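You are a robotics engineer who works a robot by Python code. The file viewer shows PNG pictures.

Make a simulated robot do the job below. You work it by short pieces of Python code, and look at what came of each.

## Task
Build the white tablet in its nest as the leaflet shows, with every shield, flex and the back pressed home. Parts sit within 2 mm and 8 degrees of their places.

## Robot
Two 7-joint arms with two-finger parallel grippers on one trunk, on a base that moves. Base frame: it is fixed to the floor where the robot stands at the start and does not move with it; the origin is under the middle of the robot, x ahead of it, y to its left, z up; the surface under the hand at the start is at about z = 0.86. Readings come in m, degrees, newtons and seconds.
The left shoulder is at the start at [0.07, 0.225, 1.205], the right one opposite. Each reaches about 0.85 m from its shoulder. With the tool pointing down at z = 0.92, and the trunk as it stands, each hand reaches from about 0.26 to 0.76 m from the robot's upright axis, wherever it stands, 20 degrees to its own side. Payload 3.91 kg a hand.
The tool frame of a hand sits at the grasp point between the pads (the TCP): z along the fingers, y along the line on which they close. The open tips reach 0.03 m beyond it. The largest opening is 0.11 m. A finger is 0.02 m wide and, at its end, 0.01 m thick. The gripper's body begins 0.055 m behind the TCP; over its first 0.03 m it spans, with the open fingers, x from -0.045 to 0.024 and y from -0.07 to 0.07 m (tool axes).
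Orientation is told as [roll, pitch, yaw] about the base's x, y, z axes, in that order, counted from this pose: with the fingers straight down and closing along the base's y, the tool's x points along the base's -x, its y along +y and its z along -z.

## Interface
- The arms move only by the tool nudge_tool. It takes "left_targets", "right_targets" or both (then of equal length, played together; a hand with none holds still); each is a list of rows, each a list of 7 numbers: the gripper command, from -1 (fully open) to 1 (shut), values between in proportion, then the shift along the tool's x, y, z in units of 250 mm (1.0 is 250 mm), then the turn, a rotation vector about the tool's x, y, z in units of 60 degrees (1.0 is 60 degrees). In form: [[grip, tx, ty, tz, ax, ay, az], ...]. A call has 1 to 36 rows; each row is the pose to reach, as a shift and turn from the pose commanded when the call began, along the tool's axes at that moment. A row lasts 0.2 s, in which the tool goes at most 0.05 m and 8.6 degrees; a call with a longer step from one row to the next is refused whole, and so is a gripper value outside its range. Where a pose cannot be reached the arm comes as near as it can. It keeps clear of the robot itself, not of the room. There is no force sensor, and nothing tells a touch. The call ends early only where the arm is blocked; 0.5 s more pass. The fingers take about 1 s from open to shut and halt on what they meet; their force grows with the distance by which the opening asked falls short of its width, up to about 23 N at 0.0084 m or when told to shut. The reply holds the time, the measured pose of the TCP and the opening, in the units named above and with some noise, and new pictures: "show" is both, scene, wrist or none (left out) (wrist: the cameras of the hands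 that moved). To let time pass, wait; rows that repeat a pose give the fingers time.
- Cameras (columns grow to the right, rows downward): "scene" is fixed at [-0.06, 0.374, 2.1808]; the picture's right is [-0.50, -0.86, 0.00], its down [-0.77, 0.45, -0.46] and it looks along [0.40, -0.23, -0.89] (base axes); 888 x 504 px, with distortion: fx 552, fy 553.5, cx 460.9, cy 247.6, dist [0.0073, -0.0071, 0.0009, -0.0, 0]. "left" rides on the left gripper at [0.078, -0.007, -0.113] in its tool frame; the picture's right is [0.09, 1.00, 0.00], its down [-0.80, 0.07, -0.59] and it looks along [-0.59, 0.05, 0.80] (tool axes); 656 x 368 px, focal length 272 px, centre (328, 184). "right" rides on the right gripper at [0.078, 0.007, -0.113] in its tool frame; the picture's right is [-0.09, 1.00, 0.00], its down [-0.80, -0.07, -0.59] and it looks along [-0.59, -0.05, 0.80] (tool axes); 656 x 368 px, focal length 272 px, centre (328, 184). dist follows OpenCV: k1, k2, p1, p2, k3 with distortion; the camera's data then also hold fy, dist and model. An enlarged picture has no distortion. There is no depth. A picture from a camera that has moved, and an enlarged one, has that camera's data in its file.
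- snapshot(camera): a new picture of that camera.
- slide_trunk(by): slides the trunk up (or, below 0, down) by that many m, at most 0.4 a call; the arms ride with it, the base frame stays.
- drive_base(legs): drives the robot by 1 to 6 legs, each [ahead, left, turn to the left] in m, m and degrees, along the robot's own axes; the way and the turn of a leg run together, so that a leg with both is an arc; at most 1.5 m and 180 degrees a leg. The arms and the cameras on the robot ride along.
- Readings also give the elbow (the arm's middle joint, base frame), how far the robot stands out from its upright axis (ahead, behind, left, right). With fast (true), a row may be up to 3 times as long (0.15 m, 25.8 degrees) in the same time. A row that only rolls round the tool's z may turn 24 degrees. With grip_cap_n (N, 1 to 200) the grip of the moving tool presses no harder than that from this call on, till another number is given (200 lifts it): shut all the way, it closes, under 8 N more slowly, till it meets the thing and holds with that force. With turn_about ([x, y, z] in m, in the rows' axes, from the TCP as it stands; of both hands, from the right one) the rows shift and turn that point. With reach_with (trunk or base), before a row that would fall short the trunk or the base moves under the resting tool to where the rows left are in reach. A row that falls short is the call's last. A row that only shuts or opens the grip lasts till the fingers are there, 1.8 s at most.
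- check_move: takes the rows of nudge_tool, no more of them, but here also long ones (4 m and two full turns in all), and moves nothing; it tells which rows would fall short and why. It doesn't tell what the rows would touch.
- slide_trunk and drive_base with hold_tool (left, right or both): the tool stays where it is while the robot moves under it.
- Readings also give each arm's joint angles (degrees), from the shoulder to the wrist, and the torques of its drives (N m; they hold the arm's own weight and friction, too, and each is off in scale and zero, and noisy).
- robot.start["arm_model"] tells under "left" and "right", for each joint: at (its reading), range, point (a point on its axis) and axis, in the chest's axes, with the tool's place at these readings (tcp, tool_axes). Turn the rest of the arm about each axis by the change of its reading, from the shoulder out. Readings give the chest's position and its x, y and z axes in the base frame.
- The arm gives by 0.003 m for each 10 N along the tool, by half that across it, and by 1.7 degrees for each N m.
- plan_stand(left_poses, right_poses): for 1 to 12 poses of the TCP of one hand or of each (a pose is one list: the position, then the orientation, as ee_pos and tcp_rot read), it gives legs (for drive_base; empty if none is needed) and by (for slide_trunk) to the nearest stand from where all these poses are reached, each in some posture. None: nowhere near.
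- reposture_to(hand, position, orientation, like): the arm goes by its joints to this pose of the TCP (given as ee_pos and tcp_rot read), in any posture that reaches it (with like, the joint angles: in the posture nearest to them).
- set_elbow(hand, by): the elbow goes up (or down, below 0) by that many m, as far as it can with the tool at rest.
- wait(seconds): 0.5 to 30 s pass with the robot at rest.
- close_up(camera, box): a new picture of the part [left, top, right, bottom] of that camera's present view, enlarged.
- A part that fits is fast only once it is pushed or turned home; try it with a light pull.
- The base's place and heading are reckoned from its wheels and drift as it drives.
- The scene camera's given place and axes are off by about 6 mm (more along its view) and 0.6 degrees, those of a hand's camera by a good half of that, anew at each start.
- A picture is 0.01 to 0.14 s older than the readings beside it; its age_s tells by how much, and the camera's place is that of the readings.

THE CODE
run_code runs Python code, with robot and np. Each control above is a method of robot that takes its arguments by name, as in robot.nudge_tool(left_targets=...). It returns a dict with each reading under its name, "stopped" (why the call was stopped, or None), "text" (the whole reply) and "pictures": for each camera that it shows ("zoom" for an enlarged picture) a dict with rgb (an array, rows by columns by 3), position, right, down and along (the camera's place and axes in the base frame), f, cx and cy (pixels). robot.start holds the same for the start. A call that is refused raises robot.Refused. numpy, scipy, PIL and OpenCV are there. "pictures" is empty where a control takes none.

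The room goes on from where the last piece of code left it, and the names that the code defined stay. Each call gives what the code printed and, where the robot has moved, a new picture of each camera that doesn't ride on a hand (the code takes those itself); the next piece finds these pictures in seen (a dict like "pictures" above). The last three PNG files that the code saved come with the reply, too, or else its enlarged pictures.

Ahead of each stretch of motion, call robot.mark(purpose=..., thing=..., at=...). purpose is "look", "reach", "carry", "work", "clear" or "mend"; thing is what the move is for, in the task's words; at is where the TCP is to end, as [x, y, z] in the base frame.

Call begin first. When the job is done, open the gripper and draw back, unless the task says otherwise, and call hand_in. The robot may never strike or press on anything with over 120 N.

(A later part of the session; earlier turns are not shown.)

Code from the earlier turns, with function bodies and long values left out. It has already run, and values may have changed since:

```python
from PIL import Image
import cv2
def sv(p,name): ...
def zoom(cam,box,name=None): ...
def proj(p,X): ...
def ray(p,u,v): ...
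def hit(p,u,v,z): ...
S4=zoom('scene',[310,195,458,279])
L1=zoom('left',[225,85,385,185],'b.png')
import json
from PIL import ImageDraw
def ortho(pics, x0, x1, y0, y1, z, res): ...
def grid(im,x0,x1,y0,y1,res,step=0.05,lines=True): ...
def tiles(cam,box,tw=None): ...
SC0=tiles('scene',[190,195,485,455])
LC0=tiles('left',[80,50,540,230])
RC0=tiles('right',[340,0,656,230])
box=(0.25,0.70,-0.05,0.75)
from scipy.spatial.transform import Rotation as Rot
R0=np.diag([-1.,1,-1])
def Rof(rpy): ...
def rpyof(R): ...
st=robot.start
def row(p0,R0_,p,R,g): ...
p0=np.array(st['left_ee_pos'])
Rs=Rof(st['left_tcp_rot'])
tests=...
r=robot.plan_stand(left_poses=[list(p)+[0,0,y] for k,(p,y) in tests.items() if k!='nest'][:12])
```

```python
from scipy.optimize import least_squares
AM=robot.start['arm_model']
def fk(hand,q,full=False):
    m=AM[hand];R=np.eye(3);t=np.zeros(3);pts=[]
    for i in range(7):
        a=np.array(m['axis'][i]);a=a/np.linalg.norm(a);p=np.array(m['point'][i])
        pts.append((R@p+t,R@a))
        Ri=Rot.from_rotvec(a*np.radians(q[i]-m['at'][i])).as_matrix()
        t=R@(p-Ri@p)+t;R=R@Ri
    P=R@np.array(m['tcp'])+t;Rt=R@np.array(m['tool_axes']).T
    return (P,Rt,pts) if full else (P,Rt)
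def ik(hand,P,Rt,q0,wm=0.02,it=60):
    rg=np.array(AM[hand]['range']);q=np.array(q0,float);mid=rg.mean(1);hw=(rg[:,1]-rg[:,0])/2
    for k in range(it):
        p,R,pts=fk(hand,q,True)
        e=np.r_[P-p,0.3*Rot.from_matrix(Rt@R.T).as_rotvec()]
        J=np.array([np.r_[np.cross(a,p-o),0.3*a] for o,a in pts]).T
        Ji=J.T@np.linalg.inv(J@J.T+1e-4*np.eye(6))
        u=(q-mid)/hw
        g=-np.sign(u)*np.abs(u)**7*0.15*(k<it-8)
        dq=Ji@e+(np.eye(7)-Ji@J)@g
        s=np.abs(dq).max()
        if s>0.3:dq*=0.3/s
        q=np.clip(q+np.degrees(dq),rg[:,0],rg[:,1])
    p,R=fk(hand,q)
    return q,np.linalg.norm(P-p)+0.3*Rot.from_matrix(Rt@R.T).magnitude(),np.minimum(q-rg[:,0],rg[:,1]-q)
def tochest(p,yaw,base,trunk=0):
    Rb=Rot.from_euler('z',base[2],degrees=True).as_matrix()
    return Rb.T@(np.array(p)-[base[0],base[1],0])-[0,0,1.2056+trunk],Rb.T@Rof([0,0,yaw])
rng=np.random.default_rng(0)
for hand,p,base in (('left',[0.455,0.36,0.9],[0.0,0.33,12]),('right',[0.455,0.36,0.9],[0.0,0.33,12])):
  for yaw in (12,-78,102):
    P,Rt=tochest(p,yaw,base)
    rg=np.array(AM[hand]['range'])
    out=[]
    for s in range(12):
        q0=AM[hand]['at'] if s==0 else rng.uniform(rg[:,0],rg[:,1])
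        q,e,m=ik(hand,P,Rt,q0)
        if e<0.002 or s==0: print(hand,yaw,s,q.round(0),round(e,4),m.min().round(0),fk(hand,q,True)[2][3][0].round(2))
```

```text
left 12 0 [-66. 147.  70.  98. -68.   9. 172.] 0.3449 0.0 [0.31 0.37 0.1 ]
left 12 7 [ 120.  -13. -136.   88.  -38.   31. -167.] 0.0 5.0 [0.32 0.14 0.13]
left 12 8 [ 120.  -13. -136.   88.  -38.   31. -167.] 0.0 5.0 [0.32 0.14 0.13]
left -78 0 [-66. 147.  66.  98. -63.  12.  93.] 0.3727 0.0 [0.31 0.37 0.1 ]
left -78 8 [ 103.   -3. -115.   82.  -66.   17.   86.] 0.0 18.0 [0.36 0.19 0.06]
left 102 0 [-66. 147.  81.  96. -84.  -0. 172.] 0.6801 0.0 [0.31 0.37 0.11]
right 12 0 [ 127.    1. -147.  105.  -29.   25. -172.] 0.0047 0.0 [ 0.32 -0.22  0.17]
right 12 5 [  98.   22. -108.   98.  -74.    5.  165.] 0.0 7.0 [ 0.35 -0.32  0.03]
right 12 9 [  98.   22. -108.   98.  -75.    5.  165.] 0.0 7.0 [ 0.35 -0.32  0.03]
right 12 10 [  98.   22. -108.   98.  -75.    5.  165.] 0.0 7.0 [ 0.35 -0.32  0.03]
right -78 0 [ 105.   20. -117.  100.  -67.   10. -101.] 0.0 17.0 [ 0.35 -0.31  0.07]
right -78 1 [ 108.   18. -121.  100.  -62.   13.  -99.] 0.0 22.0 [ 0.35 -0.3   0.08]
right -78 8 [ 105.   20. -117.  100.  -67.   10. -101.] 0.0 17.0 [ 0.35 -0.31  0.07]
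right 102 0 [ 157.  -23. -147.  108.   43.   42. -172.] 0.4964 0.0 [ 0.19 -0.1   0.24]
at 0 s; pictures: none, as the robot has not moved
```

```python
sc=seen['scene']
zb=zoom('scene',[380,300,740,504],'a.png')
for zz in (0.0,0.15,0.3):
    print(zz,[hit(sc,u,v,zz).round(3).tolist() for u,v in [(483,470),(495,503),(741,440),(700,395)]])
r=robot.snapshot(camera='scene'); 
box=(-0.5,0.9,-0.8,1.1)
grid(ortho([sc],*box,0.86,0.0015),*box,0.0015,0.1).save('b.png')
```

```text
0.0 [[0.081, 0.197, 0.0], [-0.034, 0.217, 0.0], [-0.318, -0.696, 0.0], [-0.113, -0.676, 0.0]]
0.15 [[0.072, 0.209, 0.15], [-0.036, 0.228, 0.15], [-0.3, -0.622, 0.15], [-0.11, -0.604, 0.15]]
0.3 [[0.062, 0.222, 0.3], [-0.038, 0.239, 0.3], [-0.283, -0.549, 0.3], [-0.106, -0.531, 0.3]]
at 0 s; pictures: a.png, b.png
```

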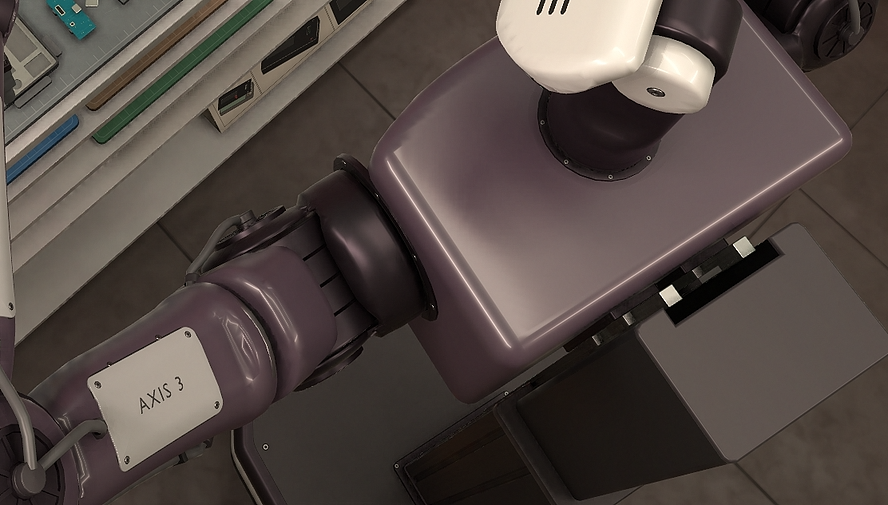

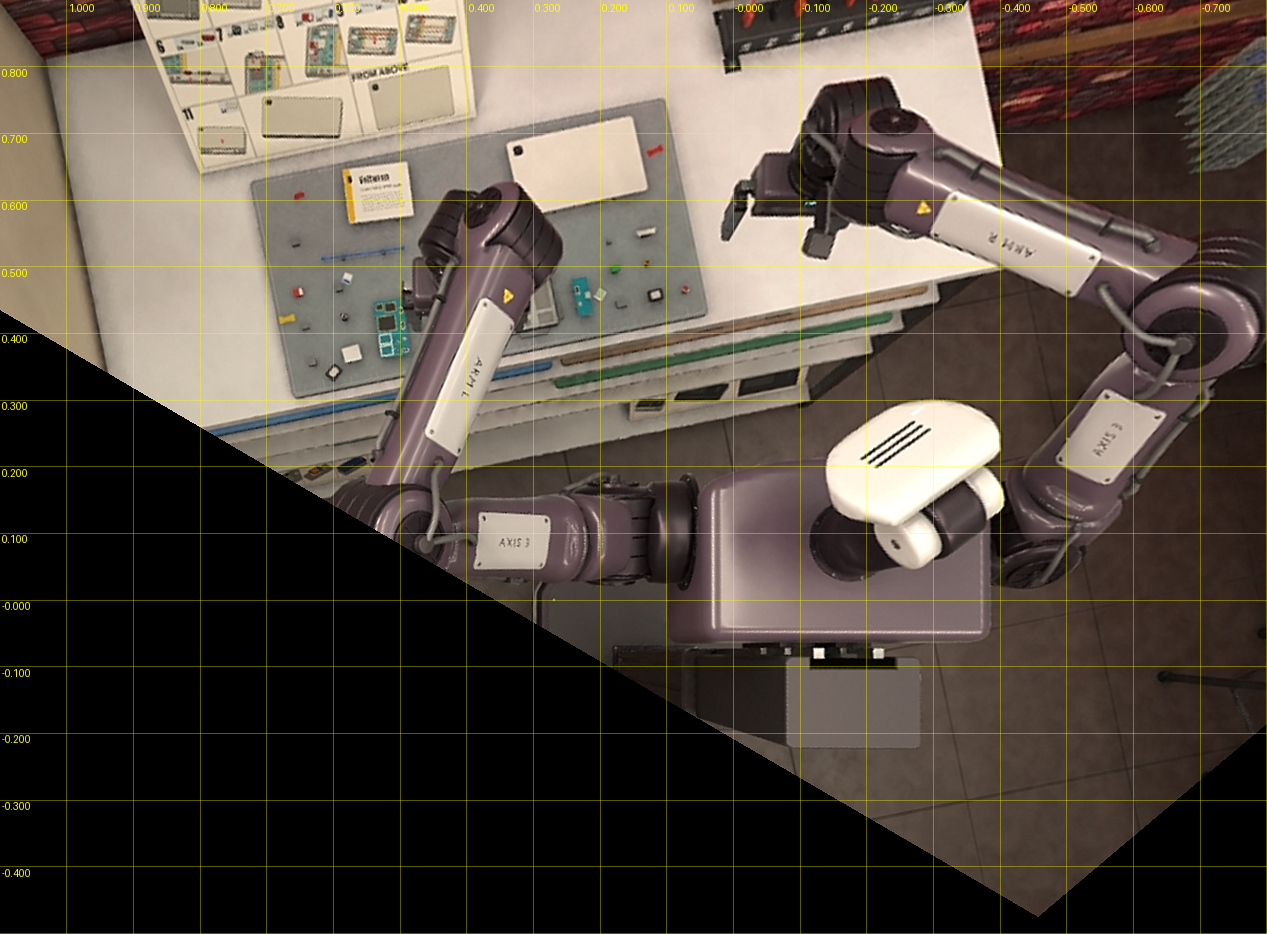

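```python
import time
th=np.radians(12);nA=np.array([np.cos(th),np.sin(th)]);nB=np.array([-np.sin(th),np.cos(th)])
ptsL={'nestL':(0.45,0.44),'nestR':(0.48,0.29),'board':(0.41,0.51),'batt':(0.61,0.535),'redkey':(0.61,0.652),'spkL':(0.342,0.6),'yflex':(0.42,0.67),'coax':(0.52,0.556)}
ptsR={'nestL':(0.45,0.44),'nestR':(0.48,0.29),'sub':(0.455,0.227),'back':(0.65,0.235),'redflex':(0.675,0.12),'motor':(0.467,0.075),'vol':(0.55,0.135)}
seedsB={'left':{12:[120,-13,-136,88,-38,31,-167],-78:[103,-3,-115,82,-66,17,86],-168:[103,-3,-115,82,-66,17,0]},
        'right':{12:[127,1,-147,105,-29,25,-170],-78:[108,18,-121,100,-62,13,-99],-168:[108,18,-121,100,-62,13,-9]}}
def scan(hand,pts,a,b,trunk,seed=None,turn=12,yaws=(12,-78,-168)):
    base=list(a*nA+b*nB)+[turn];s=''
    for yaw in yaws:
        s+='  yaw%4d:'%yaw
        for k,p in pts.items():
            P,Rt=tochest([p[0],p[1],0.9],yaw,base,trunk)
            q0=np.array(seed if seed is not None else seedsB[hand][yaw],float)
            q,e,m=ik(hand,P,Rt,q0,it=40)
            s+=' %s %s'%(k,('%d(j%d)'%(m.min(),m.argmin()+1) if e<0.002 else 'X'))
        s+='\n'
    return s
t=time.time()
for trunk in (0,0.1,0.2):
    print('trunk',trunk)
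    print('left A\n',scan('left',ptsL,0.09,0.22,trunk,AM['left']['at'],yaws=(12,-78)))
    print('left B\n',scan('left',ptsL,0.09,0.22,trunk))
    print('right B\n',scan('right',ptsR,0.09,0.22,trunk))
print(time.time()-t)
```

```text
trunk 0
left A
   yaw  12: nestL X nestR X board 5(j2) batt X redkey X spkL 19(j4) yflex 15(j1) coax X
  yaw -78: nestL X nestR X board 3(j2) batt X redkey X spkL 18(j4) yflex 13(j2) coax X

left B
   yaw  12: nestL X nestR 4(j7) board X batt X redkey X spkL X yflex X coax X
  yaw -78: nestL 15(j5) nestR 17(j5) board 13(j5) batt 12(j5) redkey 10(j5) spkL 7(j5) yflex 9(j5) coax 13(j5)
  yaw-168: nestL 15(j5) nestR 18(j5) board 13(j5) batt 12(j5) redkey 10(j5) spkL 7(j5) yflex 9(j5) coax 13(j5)

right B
   yaw  12: nestL 2(j2) nestR 0(j7) sub X back X redflex X motor X vol X
  yaw -78: nestL 10(j2) nestR 17(j5) sub 16(j5) back 15(j5) redflex 15(j5) motor 10(j5) vol 14(j5)
  yaw-168: nestL 10(j2) nestR 17(j5) sub 16(j5) back 13(j5) redflex 12(j5) motor 10(j5) vol 13(j5)

trunk 0.1
left A
   yaw  12: nestL X nestR X board X batt X redkey X spkL 3(j1) yflex X coax X
  yaw -78: nestL X nestR X board X batt X redkey X spkL 4(j1) yflex 0(j1) coax X

left B
   yaw  12: nestL X nestR 0(j7) board X batt X redkey X spkL X yflex X coax X
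  yaw -78: nestL 18(j5) nestR 17(j5) board 18(j5) batt 16(j5) redkey 18(j4) spkL 18(j5) yflex 18(j5) coax 18(j5)
  yaw-168: nestL 18(j5) nestR 18(j5) board 18(j5) batt 17(j5) redkey 18(j3) spkL 18(j5) yflex 18(j5) coax 18(j5)

right B
   yaw  12: nestL 0(j2) nestR X sub X back X redflex X motor X vol X
  yaw -78: nestL 8(j2) nestR 19(j5) sub 18(j5) back 20(j5) redflex 22(j5) motor 18(j5) vol 19(j5)
  yaw-168: nestL 8(j2) nestR 18(j5) sub 18(j5) back 17(j5) redflex 17(j5) motor 17(j5) vol 18(j5)

trunk 0.2
left A
   yaw  12: nestL X nestR X board X batt X redkey X spkL X yflex X coax X
  yaw -78: nestL X nestR X board X batt X redkey X spkL X yflex X coax X

left B
   yaw  12: nestL X nestR X board X batt X redkey X spkL X yflex X coax X
  yaw -78: nestL 24(j5) nestR 20(j5) board 26(j5) batt 4(j3) redkey X spkL 31(j5) yflex 29(j5) coax 25(j5)
  yaw-168: nestL 24(j5) nestR 21(j5) board 26(j5) batt 4(j3) redkey X spkL 31(j5) yflex 29(j5) coax 26(j5)

right B
   yaw  12: nestL X nestR X sub X back X redflex X motor X vol X
  yaw -78: nestL 3(j2) nestR 23(j5) sub 24(j5) back 20(j3) redflex 21(j3) motor 30(j5) vol 28(j5)
  yaw-168: nestL 4(j2) nestR 22(j5) sub 23(j5) back 18(j4) redflex 24(j5) motor 28(j5) vol 26(j5)

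8.283417463302612
at 0 s; pictures: none, as the robot has not moved
```

```python
allp={**ptsL,**ptsR}
for a,b,turn,trunk in [(0.10,0.05,12,0.08),(0.10,0.10,12,0.08),(0.10,0.0,12,0.08),(0.08,0.05,0,0.08),(0.10,0.05,12,0.0),(0.12,0.05,12,0.1)]:
    print(a,b,turn,trunk,'\n',scan('left',allp,a,b,trunk,turn=turn,yaws=(-78,)))
```

```text
0.1 0.05 12 0.08 
   yaw -78: nestL 16(j5) nestR 17(j5) board 16(j5) batt 16(j5) redkey X spkL 17(j5) yflex 16(j5) coax 17(j5) sub 18(j5) back 15(j5) redflex X motor 17(j5) vol 17(j5)

0.1 0.1 12 0.08 
   yaw -78: nestL 16(j5) nestR 18(j5) board 16(j5) batt 16(j5) redkey 4(j3) spkL 16(j5) yflex 16(j5) coax 17(j5) sub 18(j5) back 12(j2) redflex X motor 11(j2) vol 15(j2)

0.1 0.0 12 0.08 
   yaw -78: nestL 16(j5) nestR 17(j5) board 16(j5) batt 15(j5) redkey X spkL 17(j5) yflex 17(j5) coax 16(j5) sub 17(j5) back 16(j5) redflex 7(j2) motor 18(j5) vol 18(j5)

0.08 0.05 0 0.08 
   yaw -78: nestL 16(j5) nestR 16(j5) board 17(j5) batt 16(j5) redkey 5(j3) spkL 18(j5) yflex 17(j5) coax 16(j5) sub 16(j5) back 16(j5) redflex 14(j5) motor 18(j5) vol 17(j5)

0.1 0.05 12 0.0 
   yaw -78: nestL 10(j5) nestR 15(j5) board 6(j5) batt 11(j5) redkey X spkL 1(j5) yflex 6(j5) coax 10(j5) sub 17(j5) back 14(j5) redflex X motor 18(j5) vol 17(j5)

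0.12 0.05 12 0.1 
   yaw -78: nestL 18(j5) nestR 18(j5) board 19(j5) batt 18(j5) redkey 2(j3) spkL 21(j5) yflex 19(j5) coax 18(j5) sub 18(j5) back 17(j5) redflex X motor 17(j5) vol 17(j5)
at 0 s; pictures: none, as the robot has not moved
```

```python
import pickle
from scipy.spatial.transform import Slerp
RD={'last':robot.start}
CMD={}
LOG=[]
def meas(hand,r=None):
    r=r or RD['last'];return np.array(r[hand+'_ee_pos'],float),Rof(r[hand+'_tcp_rot'])
def sync(hand,grip=None):
    p,R=meas(hand);CMD[hand]=dict(p=p,R=R,g=CMD.get(hand,{}).get('g',-1) if grip is None else grip)
def gcmd(gap): return float(np.clip(1-2*gap/0.11,-1,1))
def note(r,show=('left','right')):
    RD['last']=r;LOG.append({k:v for k,v in r.items() if k!='pictures'})
    if r.get('stopped'): print('STOPPED',r['stopped'])
    for h in show:
        s='%s p=%s rot=%s gap=%.4f q=%s'%(h,np.round(r[h+'_ee_pos'],4).tolist(),r[h+'_tcp_rot'],r[h+'_finger_gap'],np.round(r[h+'_joint angles']).astype(int).tolist())
        if h in CMD:
            p,R=meas(h);s+=' err(mm)=%s (deg)=%s'%(((p-CMD[h]['p'])*1000).round(1).tolist(),Rot.from_matrix(R@CMD[h]['R'].T).as_rotvec(degrees=True).round(2).tolist())
        print('t=%.1f'%r['clock'],s)
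    return r
def plan(hand,wps,vmax=0.042,wmax=8.0,vend=0.006,vstart=0.012,rnd=0.03):
    # wps: list of (pos, R or yaw or None, grip or None); returns list of (p,R,g)
    c=CMD[hand];P=[c['p']];Rs=[c['R']];G=[c['g']]
    for w in wps:
        P.append(np.array(w[0],float))
        R=w[1] if len(w)>1 else None
        Rs.append(Rs[-1] if R is None else (Rof([0,0,R]) if np.isscalar(R) else R))
        G.append(G[-1] if len(w)<3 or w[2] is None else w[2])
    P=np.array(P);n=len(P)-1;M=200
    t=np.linspace(0,n,n*M+1)
    X=np.array([np.interp(t,np.arange(n+1),P[:,k]) for k in range(3)]).T
    for i in range(1,n):
        l0=np.linalg.norm(P[i]-P[i-1]);l1=np.linalg.norm(P[i+1]-P[i])
        if min(l0,l1)<1e-5: continue
        d=min(rnd,0.45*l0,0.45*l1);a=i-d/l0;b=i+d/l1
        A=P[i]+(P[i-1]-P[i])*d/l0;B=P[i]+(P[i+1]-P[i])*d/l1
        m=(t>a)&(t<b);s=np.where(t[m]<i,0.5*(t[m]-a)/(i-a),0.5+0.5*(t[m]-i)/(b-i))[:,None]
        X[m]=(1-s)**2*A+2*s*(1-s)*P[i]+s**2*B
    sl=Slerp(np.arange(n+1),Rot.from_matrix(np.array(Rs)));RR=sl(t)
    dp=np.linalg.norm(np.diff(X,axis=0),axis=1);da=np.degrees((RR[1:]*RR[:-1].inv()).magnitude())
    s=np.cumsum(dp);vl=np.minimum(vmax,np.minimum(vstart+0.8*s,vend+0.7*(s[-1]-s)))
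    cost=np.r_[0,np.cumsum(np.maximum(np.maximum(dp/vl,da/wmax),1e-7))]
    N=max(1,int(np.ceil(cost[-1])))
    tt=np.interp(np.linspace(0,cost[-1],N+1)[1:],cost,t);tt[-1]=n
    return [(np.array([np.interp(u,t,X[:,k]) for k in range(3)]),sl([u]).as_matrix()[0],float(np.interp(u,np.arange(n+1),G))) for u in tt]
def rows_of(hand,seq): c=CMD[hand];return [row(c['p'],c['R'],p,R,g) for p,R,g in seq]
def play(seqs,quiet=False,**kw):
    n=max(len(s) for s in seqs.values())
    seqs={h:list(s)+[s[-1]]*(n-len(s)) for h,s in seqs.items()}
    for i in range(0,n,36):
        args={h+'_targets':rows_of(h,s[i:i+36]) for h,s in seqs.items()}
        r=robot.nudge_tool(show='none',**args,**kw)
        for h,s in seqs.items():
            p,R,g=s[i:i+36][-1];CMD[h]=dict(p=p,R=R,g=g)
        note(r,() if quiet else tuple(seqs))
        if r.get('stopped'): print(r['text']);raise RuntimeError('stopped')
    return r
def chk(hand,seq):
    s=seq if len(seq)<=36 else seq[1::2]+[seq[-1]]
    return robot.check_move(**{hand+'_targets':rows_of(hand,s)})['text']
def go(hand,wps,check=True,**kw):
    seq=plan(hand,wps,**kw)
    if check:
        t=chk(hand,seq)
        if 'every row is in reach' not in t: print(t);raise RuntimeError('not in reach')
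    return play({hand:seq})
robot.mark(purpose='reach',thing='tablet parts on the mat',at=[0.414,-0.257,1.20])
r=robot.slide_trunk(by=0.1);note(r);print(r['text'])
sync('left');sync('right')
seq=plan('right',[([0.40,-0.25,1.18],-90,-1)]);print(len(seq),chk('right',seq))
```

```text
t=1.8 left p=[0.336, 0.3874, 1.2431] rot=[-0.3, 0.1, 0.1] gap=0.1101 q=[14, 132, 3, 122, -82, 44, 121]
t=1.8 right p=[0.4442, 0.0192, 1.2499] rot=[-0.2, 0.1, 0.0] gap=0.1101 q=[154, 0, -130, 96, -44, 60, -172]
clock: 1.8
left_ee_pos: [0.336, 0.3874, 1.2431]
left_tcp_rot: [-0.3, 0.1, 0.1]
left_finger_gap: 0.1101
left_joint angles: [14.0, 132.0, 3.1, 121.5, -81.7, 44.4, 120.8]
left_joint torques: [8.58, 6.41, 5.81, -8.96, -0.01, 0.17, 0.0]
left_elbow: [0.0398, 0.4439, 1.5046]
right_ee_pos: [0.4442, 0.0192, 1.2499]
right_tcp_rot: [-0.2, 0.1, 0.0]
right_finger_gap: 0.1101
right_joint angles: [153.5, 0.3, -129.6, 95.6, -43.6, 59.6, -172.3]
right_joint torques: [13.04, 5.56, 3.13, -6.8, -0.19, 0.17, 0.04]
right_elbow: [0.217, -0.21, 1.5681]
trunk travel left (down, up): [-0.8, 0.14]
robot x, y, heading: [0.0003, 0.0012, -0.0]
stands out: [0.489, 0.265, 0.53, 0.289]
chest position: [0.0038, 0.0031, 1.3042]
chest axes: [[1.0, 0.0, -0.0032], [0.0, 1.0, -0.002], [0.0032, 0.002, 1.0]]
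13 every row is in reach
at 2 s; pictures: scene
```

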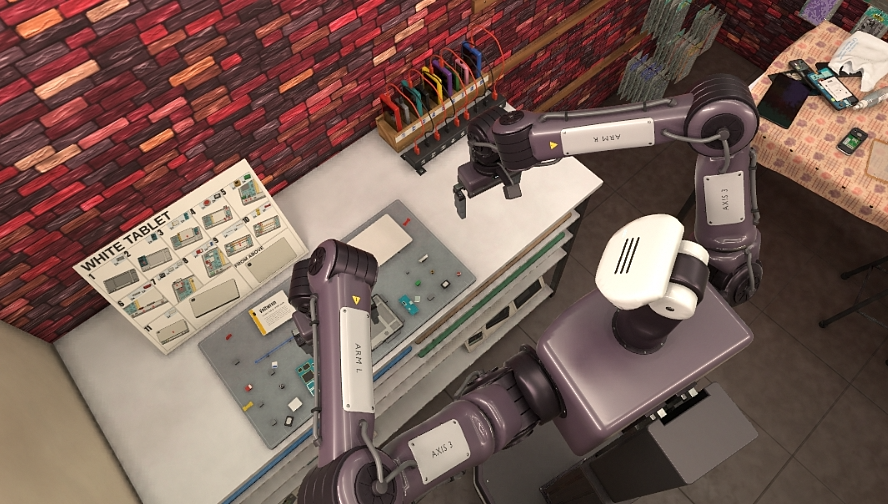

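```python
robot.mark(purpose='reach',thing='parts on the right of the mat',at=[0.40,-0.25,1.18])
play({'right':seq})
P,Rt=tochest([0.42,0.23,1.16],-90,[0,0,0],0.1)
q,e,m=ik('left',P,Rt,seedsB['left'][-78]);print(q.round(0),e,m.round(0))
# preview of the joint-space way
q0=np.array(RD['last']['left_joint angles'])
for s in np.linspace(0,1,9):
    p,R=fk('left',q0+(q-q0)*s);print((p+[0,0,1.305]).round(3),R[:,2].round(2))
qL=q
```

```text
t=5.3 right p=[0.3962, -0.25, 1.1793] rot=[-0.2, 0.1, -89.8] gap=0.1101 q=[152, 50, -136, 123, -77, 33, -119] err(mm)=[-3.8, 0.0, -0.7] (deg)=[0.1, 0.2, 0.2]
[ 139.   48. -127.  117.  -78.   28.   61.] 5.090944594575395e-17 [ 31.  71.  20.  27.   6.  87. 111.]
[0.329 0.384 1.248] [ 0.01 -0.   -1.  ]
[0.324 0.398 1.222] [ 0.09 -0.2  -0.98]
[0.334 0.381 1.191] [ 0.12 -0.38 -0.92]
[0.353 0.339 1.166] [ 0.11 -0.52 -0.85]
[0.373 0.285 1.153] [ 0.04 -0.58 -0.81]
[0.386 0.234 1.148] [-0.04 -0.56 -0.83]
[0.394 0.202 1.145] [-0.09 -0.45 -0.89]
[0.404 0.199 1.146] [-0.08 -0.25 -0.96]
[0.42  0.23  1.159] [-0. -0. -1.]
at 5 s; pictures: scene
```

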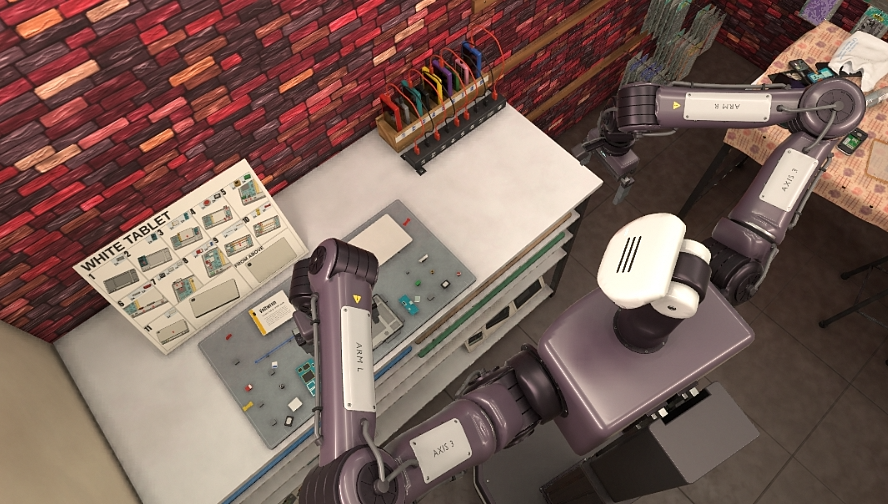

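```python
robot.mark(purpose='reach',thing='main board',at=[0.42,0.23,1.14])
P,Rt=tochest([0.42,0.23,1.14],-90,[0,0,0],0.1)
qL,e,m=ik('left',P,Rt,seedsB['left'][-78])
r=robot.reposture_to(hand='left',position=[0.42,0.23,1.14],orientation=[0,0,-90],like=[float(x) for x in qL])
CMD['left']=dict(p=np.array([0.42,0.23,1.14]),R=Rof([0,0,-90]),g=-1)
note(r);print(r['stands out'])
```

```text
t=10.5 left p=[0.4209, 0.2305, 1.1406] rot=[0.1, -0.1, -89.8] gap=0.1101 q=[134, 51, -123, 119, -80, 24, 63] err(mm)=[0.9, 0.5, 0.6] (deg)=[-0.1, -0.1, 0.2]
t=10.5 right p=[0.3988, -0.2504, 1.18] rot=[-0.2, 0.1, -89.8] gap=0.1101 q=[153, 50, -136, 123, -77, 34, -119] err(mm)=[-1.2, -0.4, 0.0] (deg)=[0.1, 0.2, 0.2]
[0.49, 0.265, 0.523, 0.525]
at 11 s; pictures: scene
```

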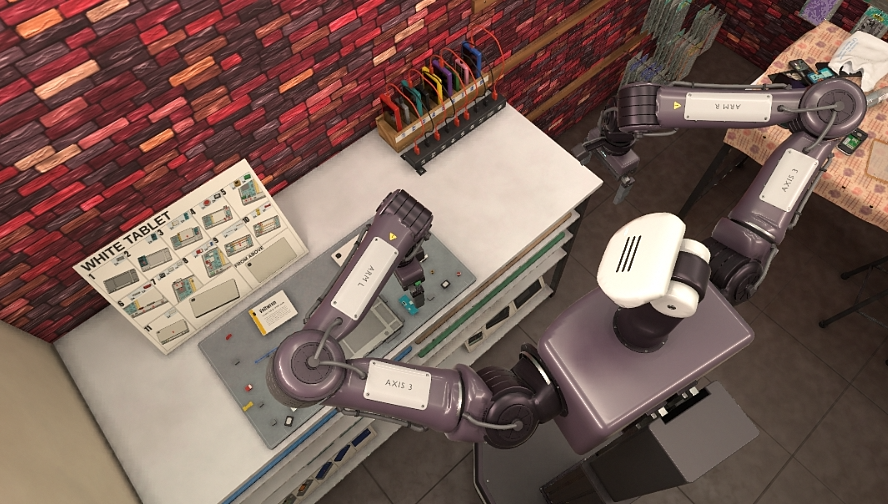

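```python
base=list(0.10*nA+0.22*nB)+[12]
for k,p in ptsL.items():
    for z in (0.9,1.0):
        P,Rt=tochest([p[0],p[1],z],-120,base,0.1);q,e,m=ik('left',P,Rt,qL)
        print(k,z,round(e,4),m.min().round(),(fk('left',q,True)[2][3][0]).round(3),end=' | ')
    print()
t_=np.radians(12);V=np.array([[np.sin(t_)/t_,-(1-np.cos(t_))/t_],[(1-np.cos(t_))/t_,np.sin(t_)/t_]])
leg=np.linalg.solve(V,np.array(base[:2]));print(base,leg)
robot.mark(purpose='reach',thing='main board',at=[0.415,0.55,1.14])
r=robot.drive_base(legs=[[float(leg[0]),float(leg[1]),12.0]]);CMD.clear();note(r);print(r['text'])
```

```text
nestL 0.9 0.0 17.0 [ 0.333  0.359 -0.026] | nestL 1.0 0.0 16.0 [0.326 0.363 0.061] | 
nestR 0.9 0.0 17.0 [ 0.366  0.218 -0.027] | nestR 1.0 0.0 18.0 [0.36  0.222 0.067] | 
board 0.9 0.0 17.0 [ 0.285  0.427 -0.03 ] | board 1.0 0.0 13.0 [0.277 0.432 0.05 ] | 
batt 0.9 0.0 16.0 [ 0.358  0.28  -0.042] | batt 1.0 0.0 13.0 [0.356 0.299 0.033] | 
redkey 0.9 0.0 16.0 [ 0.355  0.287 -0.054] | redkey 1.0 0.0 10.0 [0.349 0.324 0.019] | 
spkL 0.9 0.0 17.0 [ 0.188  0.496 -0.031] | spkL 1.0 0.0 6.0 [0.173 0.503 0.02 ] | 
yflex 0.9 0.0 17.0 [ 0.223  0.478 -0.027] | yflex 1.0 0.0 8.0 [0.209 0.486 0.028] | 
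coax 0.9 0.0 17.0 [ 0.32   0.381 -0.028] | coax 1.0 0.0 13.0 [0.312 0.39  0.046] | 
[np.float64(0.05207418809347352), np.float64(0.2359836412432132), 12] [0.07659585 0.2296672 ]
t=12.9 left p=[0.4108, 0.5522, 1.1385] rot=[-0.1, -0.1, -77.5] gap=0.1101 q=[134, 51, -123, 119, -80, 24, 63]
t=12.9 right p=[0.4896, 0.0773, 1.1807] rot=[0.2, 0.2, -77.7] gap=0.1101 q=[153, 51, -136, 123, -77, 33, -119]
clock: 12.9
left_ee_pos: [0.4108, 0.5522, 1.1385]
left_tcp_rot: [-0.1, -0.1, -77.5]
left_finger_gap: 0.1101
left_joint angles: [133.8, 50.9, -122.7, 118.9, -79.9, 24.2, 62.7]
left_joint torques: [18.12, -2.35, 7.25, -5.28, 0.02, 0.04, 0.1]
left_elbow: [0.1723, 0.7213, 1.4368]
right_ee_pos: [0.4896, 0.0773, 1.1807]
right_tcp_rot: [0.2, 0.2, -77.7]
right_finger_gap: 0.1101
right_joint angles: [152.9, 50.6, -136.3, 123.2, -76.6, 33.3, -119.1]
right_joint torques: [11.34, -5.15, 6.28, -3.89, -0.17, 0.07, 0.09]
right_elbow: [0.3143, -0.1651, 1.4792]
trunk travel left (down, up): [-0.799, 0.141]
robot x, y, heading: [0.0495, 0.2403, 12.1]
stands out: [0.49, 0.265, 0.524, 0.525]
chest position: [0.0545, 0.2374, 1.3029]
chest axes: [[0.9773, 0.212, -0.0038], [-0.212, 0.9773, -0.0008], [0.0035, 0.0016, 1.0]]
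at 13 s; pictures: scene
```

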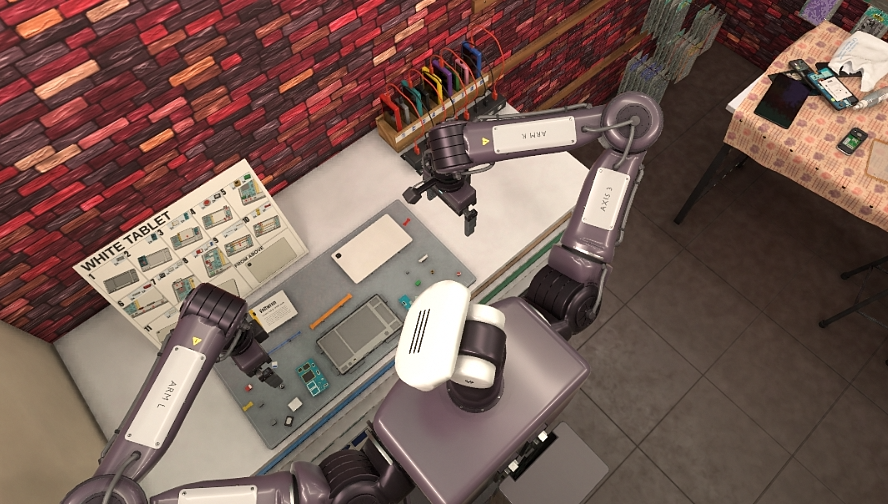

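```python
rs=[robot.wait(seconds=0.5) for i in range(8)]
for h in ('left','right'):
    A=np.array([r[h+'_ee_pos']+r[h+'_tcp_rot']+[r[h+'_finger_gap']] for r in rs]);print(h,A.mean(0).round(4),A.std(0).round(5));
    print(np.array([r[h+'_joint angles'] for r in rs]).std(0).round(3))
    print(A)
RD['last']=rs[-1]
print([r['chest position'] for r in rs])
s=robot.snapshot(camera='left')['pictures']['left'];print({k:v for k,v in s.items() if k!='rgb'});sv(s,'a.png')
SC1=tiles('scene',[190,195,485,455])
zoom('scene',[290,288,438,372],'b.png');
```

```text
left [  0.4111   0.5503   1.1395   0.      -0.1    -77.6      0.1101] [1.0e-04 1.1e-04 7.0e-05 0.0e+00 0.0e+00 0.0e+00 0.0e+00]
[0. 0. 0. 0. 0. 0. 0.]
[[  0.4114   0.5506   1.1393   0.      -0.1    -77.6      0.1101]
 [  0.4111   0.5502   1.1395   0.      -0.1    -77.6      0.1101]
 [  0.4111   0.5503   1.1395   0.      -0.1    -77.6      0.1101]
 [  0.4111   0.5503   1.1395   0.      -0.1    -77.6      0.1101]
 [  0.4111   0.5503   1.1395   0.      -0.1    -77.6      0.1101]
 [  0.4111   0.5503   1.1395   0.      -0.1    -77.6      0.1101]
 [  0.4111   0.5503   1.1395   0.      -0.1    -77.6      0.1101]
 [  0.4111   0.5503   1.1395   0.      -0.1    -77.6      0.1101]]
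right [ 4.9170e-01  7.6300e-02  1.1796e+00  2.0000e-01  2.0000e-01 -7.7700e+01
  1.1010e-01] [8.e-05 1.e-04 0.e+00 0.e+00 0.e+00 0.e+00 0.e+00]
[0.033 0.    0.    0.033 0.    0.    0.   ]
[[ 4.9190e-01  7.6600e-02  1.1796e+00  2.0000e-01  2.0000e-01 -7.7700e+01
   1.1010e-01]
 [ 4.9160e-01  7.6300e-02  1.1796e+00  2.0000e-01  2.0000e-01 -7.7700e+01
   1.1010e-01]
 [ 4.9170e-01  7.6300e-02  1.1796e+00  2.0000e-01  2.0000e-01 -7.7700e+01
   1.1010e-01]
 [ 4.9170e-01  7.6300e-02  1.1796e+00  2.0000e-01  2.0000e-01 -7.7700e+01
   1.1010e-01]
 [ 4.9170e-01  7.6300e-02  1.1796e+00  2.0000e-01  2.0000e-01 -7.7700e+01
   1.1010e-01]
 [ 4.9170e-01  7.6300e-02  1.1796e+00  2.0000e-01  2.0000e-01 -7.7700e+01
   1.1010e-01]
 [ 4.9170e-01  7.6300e-02  1.1796e+00  2.0000e-01  2.0000e-01 -7.7700e+01
   1.1010e-01]
 [ 4.9170e-01  7.6300e-02  1.1796e+00  2.0000e-01  2.0000e-01 -7.7700e+01
   1.1010e-01]]
[[0.0544, 0.2374, 1.3042], [0.0542, 0.237, 1.3042], [0.0542, 0.237, 1.3042], [0.0542, 0.237, 1.3042], [0.0542, 0.237, 1.3042], [0.0542, 0.237, 1.3042], [0.0542, 0.237, 1.3042], [0.0542, 0.237, 1.3042]]
{'position': array([0.3874, 0.6258, 1.2528]), 'right': array([9.534e-01, 3.016e-01, 9.000e-04]), 'down': array([ 0.2419, -0.7663,  0.5953]), 'along': array([ 0.1802, -0.5673, -0.8035]), 'f': 271.5, 'cx': 328.0, 'cy': 184.0, 'age_s': 0.096}
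at 17 s; pictures: scene, a.png, b.png
```

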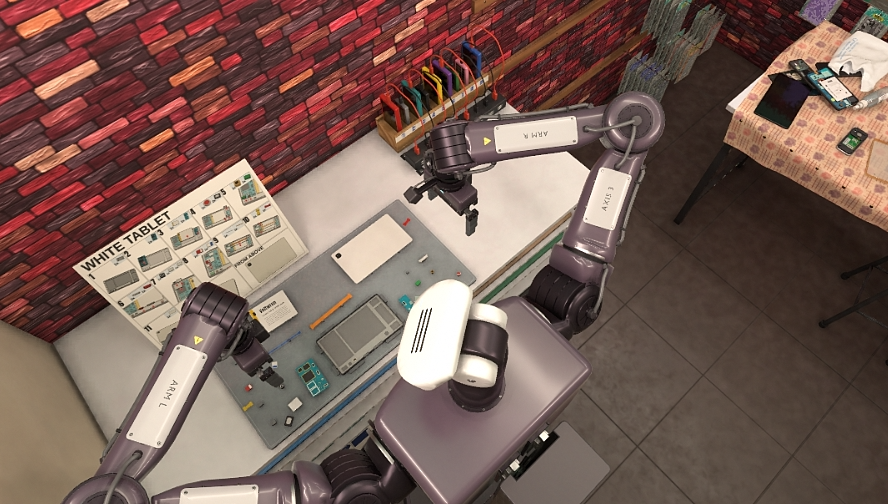

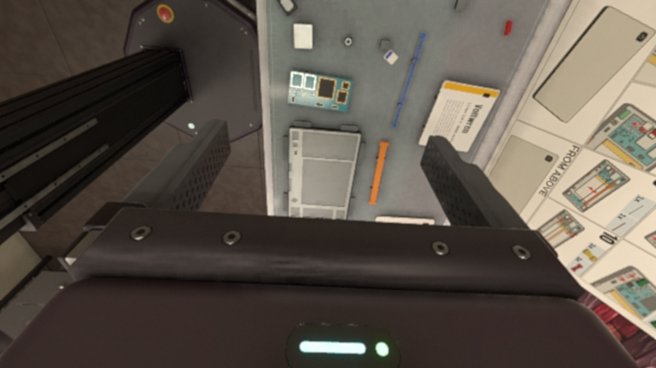

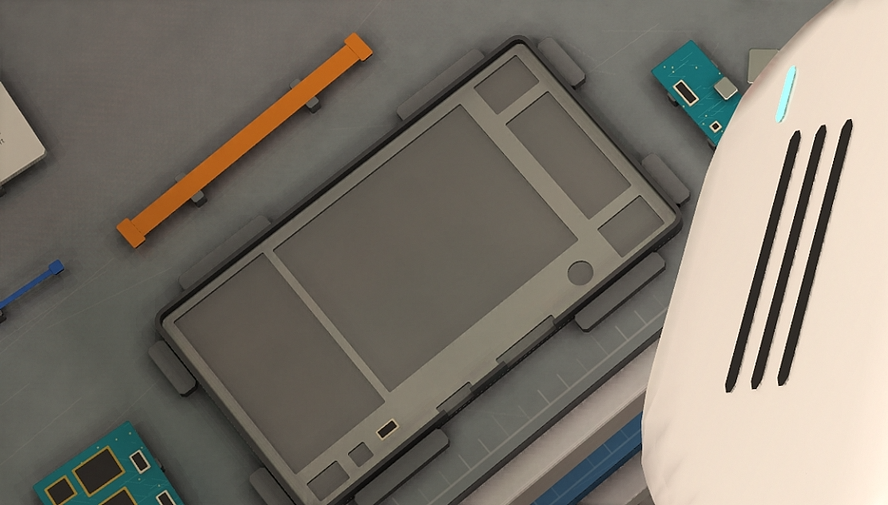

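```python
VIEWS={}
def mosaic(cam,box,tw=None):
    ts=tiles(cam,box,tw)
    f=max(t['f'] for t in ts)
    lo=np.min([[-t['cx']*f/t['f'],-t['cy']*f/t['f']] for t in ts],0);hi=np.max([[(t['rgb'].shape[1]-t['cx'])*f/t['f'],(t['rgb'].shape[0]-t['cy'])*f/t['f']] for t in ts],0)
    cx,cy=-np.floor(lo);W,H=np.ceil(hi-np.floor(lo)).astype(int)
    acc=np.zeros((H,W,3),np.float32);wt=np.zeros((H,W),np.float32)
    for t in ts:
        s=f/t['f'];h,w=t['rgb'].shape[:2]
        M=np.array([[s,0,(0.5-t['cx'])*s+cx-0.5],[0,s,(0.5-t['cy'])*s+cy-0.5]])
        m=np.minimum.outer(np.minimum(np.arange(h),np.arange(h)[::-1]),np.minimum(np.arange(w),np.arange(w)[::-1])).astype(np.float32)
        m=(m-1).clip(0,25)
        m=cv2.warpAffine(m,M,(W,H));acc+=cv2.warpAffine(t['rgb'].astype(np.float32),M,(W,H),flags=cv2.INTER_CUBIC)*m[...,None];wt+=m
    t=ts[0]
    v=dict(cam=cam,rgb=(acc/np.maximum(wt,1e-6)[...,None]).clip(0,255).astype(np.uint8),f=f,cx=cx,cy=cy)
    Rg=np.array([t['right'],t['down'],t['along']]).T;U,_,Vt=np.linalg.svd(Rg);v['Rg']=U@Vt;v['pg']=np.array(t['position'],float)
    v['drift']=float(np.abs(np.array(ts[-1]['position'])-ts[0]['position']).max())
    setpose(v,v['pg'],v['Rg'])
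    if cam!='scene':
        v['tp'],v['tR']=meas(cam);v['gap']=RD['last'][cam+'_finger_gap']
    return v
def setpose(v,p,R): v['position']=p;v['right'],v['down'],v['along']=R.T;v['R']=R
t=time.time()
VIEWS['L1']=mosaic('left',[250,0,520,225]);print(time.time()-t,VIEWS['L1']['rgb'].shape,VIEWS['L1']['f'])
sv(VIEWS['L1'],'a.png')
VIEWS['S1']=mosaic('scene',[190,195,485,455])
s=robot.snapshot(camera='right')['pictures']['right'];sv(s,'b.png')
```

```text
10.582675695419312 (1355, 1633, 3) 1633.7
at 17 s; pictures: a.png, b.png
```

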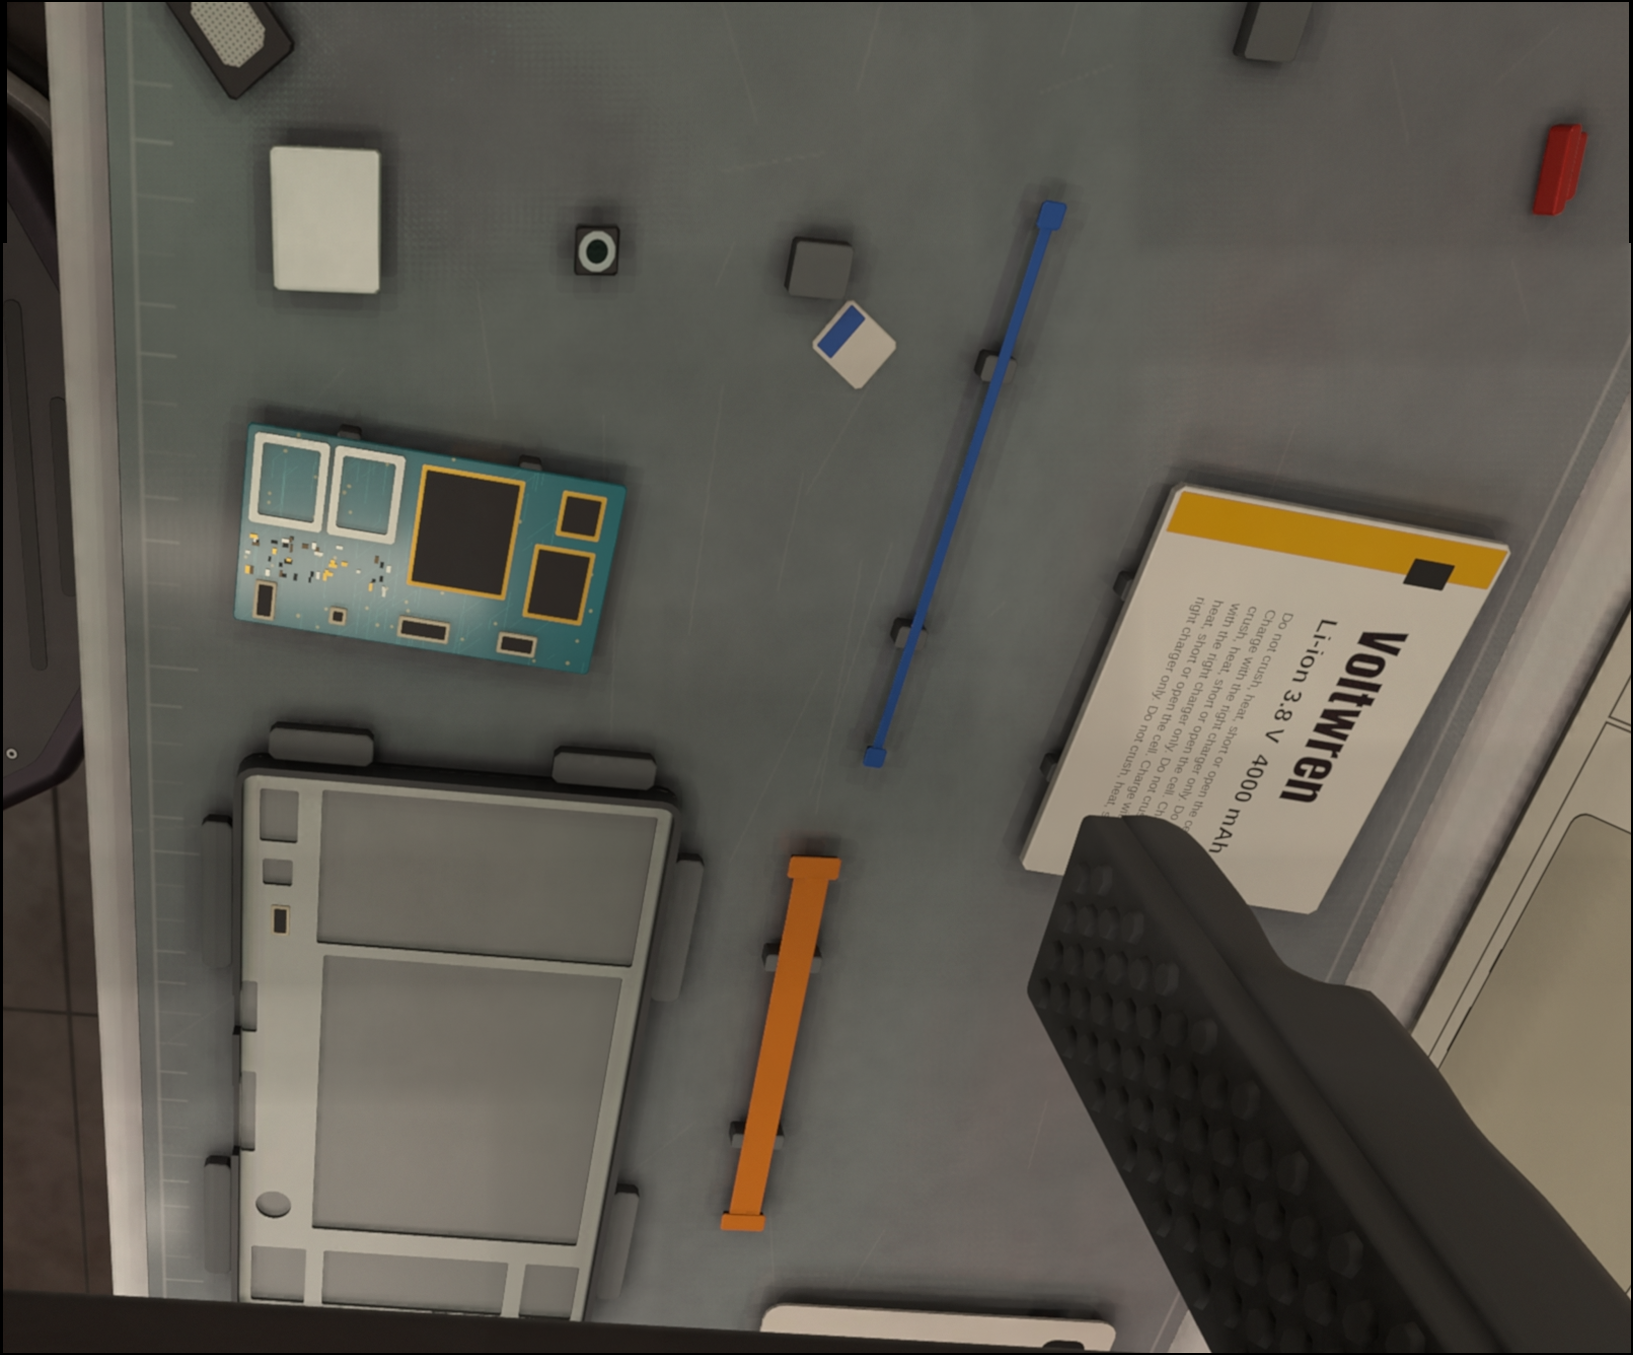

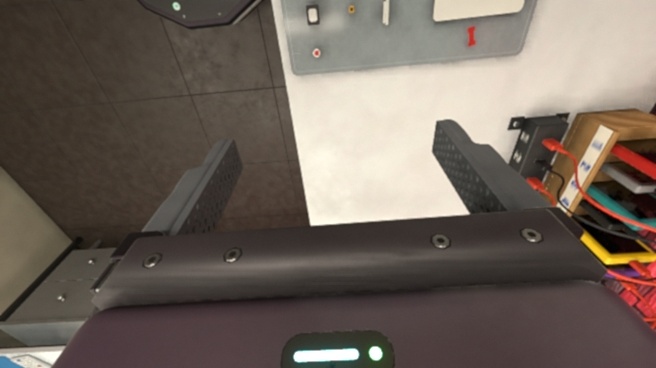

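```python
VIEWS['L1f']=mosaic('left',[190,100,470,190])
VIEWS['R1']=mosaic('right',[270,0,540,90])
VIEWS['R1f']=mosaic('right',[190,100,470,190])
sync('left',-1);sync('right',-1)
def settle(t=1.0,show=('left',)):
    r=robot.wait(seconds=t);note(r,show);return r
robot.mark(purpose='reach',thing='main board',at=[0.415,0.505,0.92])
go('left',[([0.435,0.50,1.03],-125,gcmd(0.09))])
settle(1.5)
s=robot.snapshot(camera='left')['pictures']['left'];sv(s,'a.png')
VIEWS['L2']=mosaic('left',[170,0,520,225]);sv(VIEWS['L2'],'b.png')
```

```text
t=19.6 left p=[0.4338, 0.4989, 1.0288] rot=[-0.2, 0.0, -125.0] gap=0.0900 q=[119, 39, -127, 115, -65, 12, 25] err(mm)=[-1.2, -1.1, -1.2] (deg)=[0.11, 0.16, 0.0]
t=21.1 left p=[0.4338, 0.4988, 1.0289] rot=[-0.2, 0.0, -125.0] gap=0.0900 q=[119, 39, -127, 115, -65, 12, 25] err(mm)=[-1.2, -1.2, -1.1] (deg)=[0.11, 0.16, 0.0]
at 21 s; pictures: scene, a.png
```

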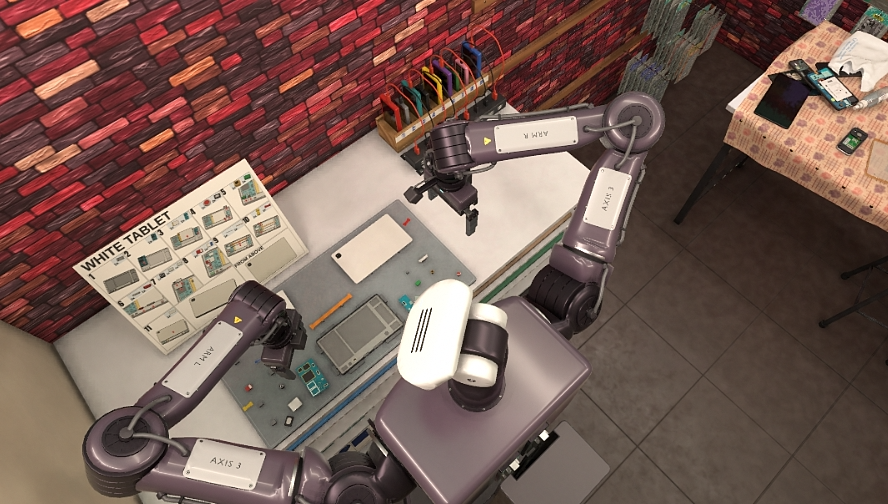

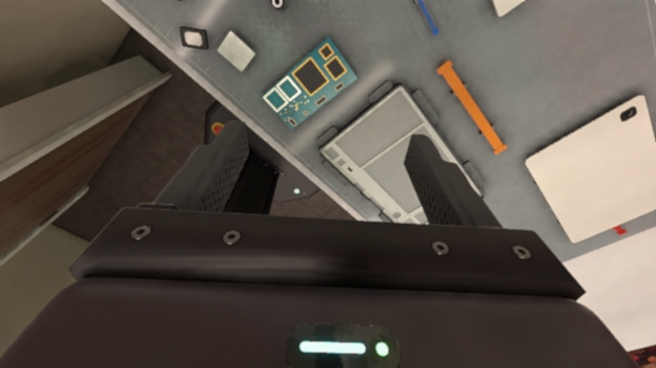

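```python
box=(0.32,0.58,0.36,0.62)
ims=[np.array(grid(ortho([VIEWS[k]],*box,0.875,0.0004),*box,0.0004,0.02)) for k in ('L1','L2','S1')]
Image.fromarray(np.hstack(ims)).save('a.png')
```

```text
at 21 s; pictures: a.png
```

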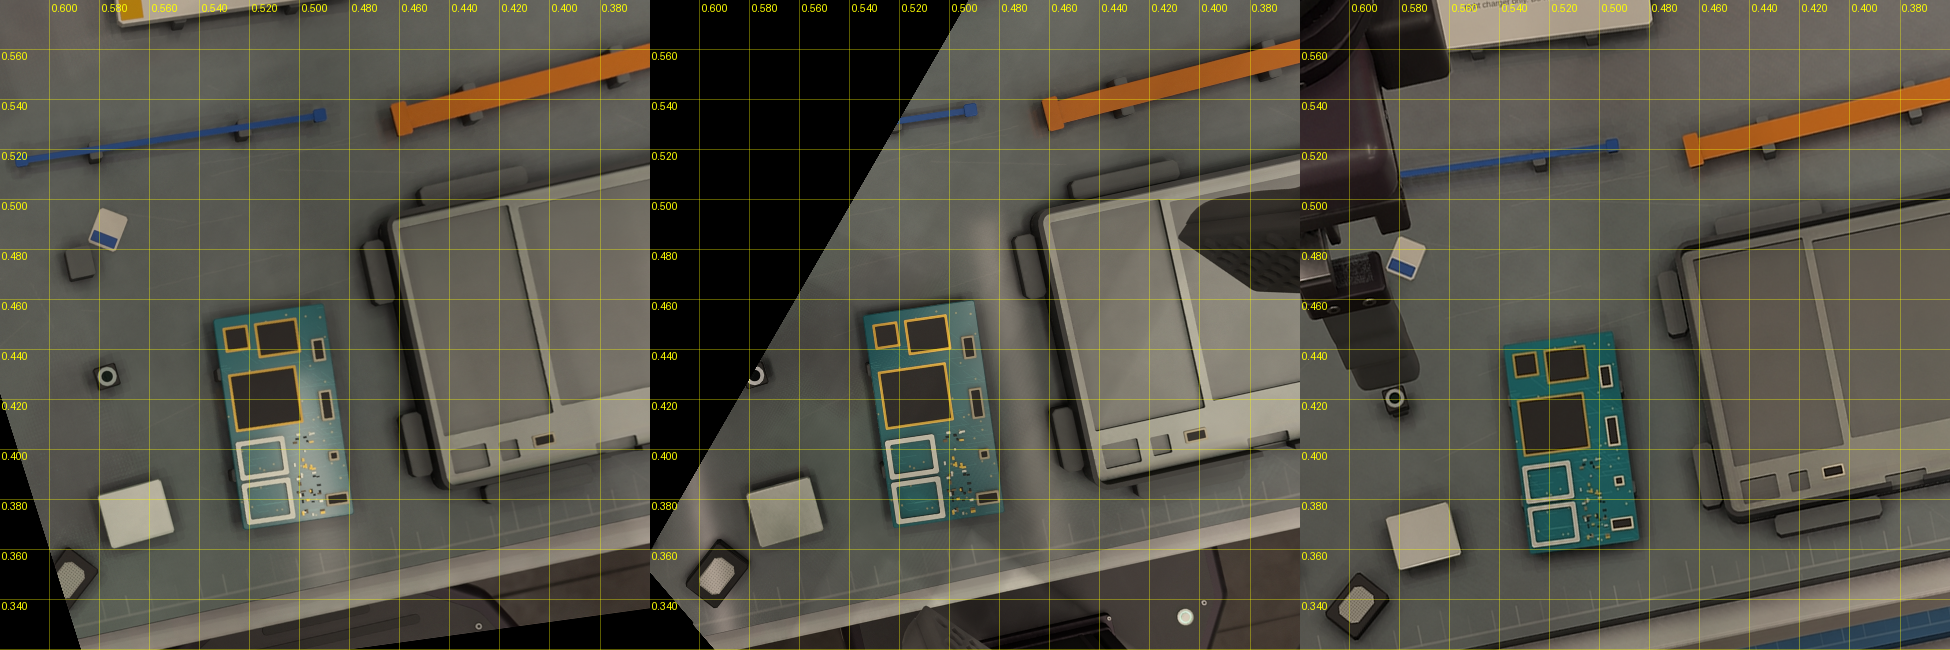

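```python
go('left',[([0.4145,0.5075,0.951],-172.5,gcmd(0.058))])
settle(0.8)
VIEWS['L3']=mosaic('left',[130,0,600,225]);sv(VIEWS['L3'],'a.png')
```

```text
t=22.8 left p=[0.4139, 0.5101, 0.9504] rot=[0.0, 0.0, -172.8] gap=0.0581 q=[106, 42, -127, 114, -61, 0, -27] err(mm)=[-0.6, 2.6, -0.6] (deg)=[0.0, -0.0, -0.3]
t=23.6 left p=[0.4139, 0.51, 0.9507] rot=[0.0, 0.0, -172.7] gap=0.0581 q=[106, 42, -127, 114, -61, 0, -26] err(mm)=[-0.6, 2.5, -0.3] (deg)=[0.0, -0.0, -0.2]
at 24 s; pictures: scene
```

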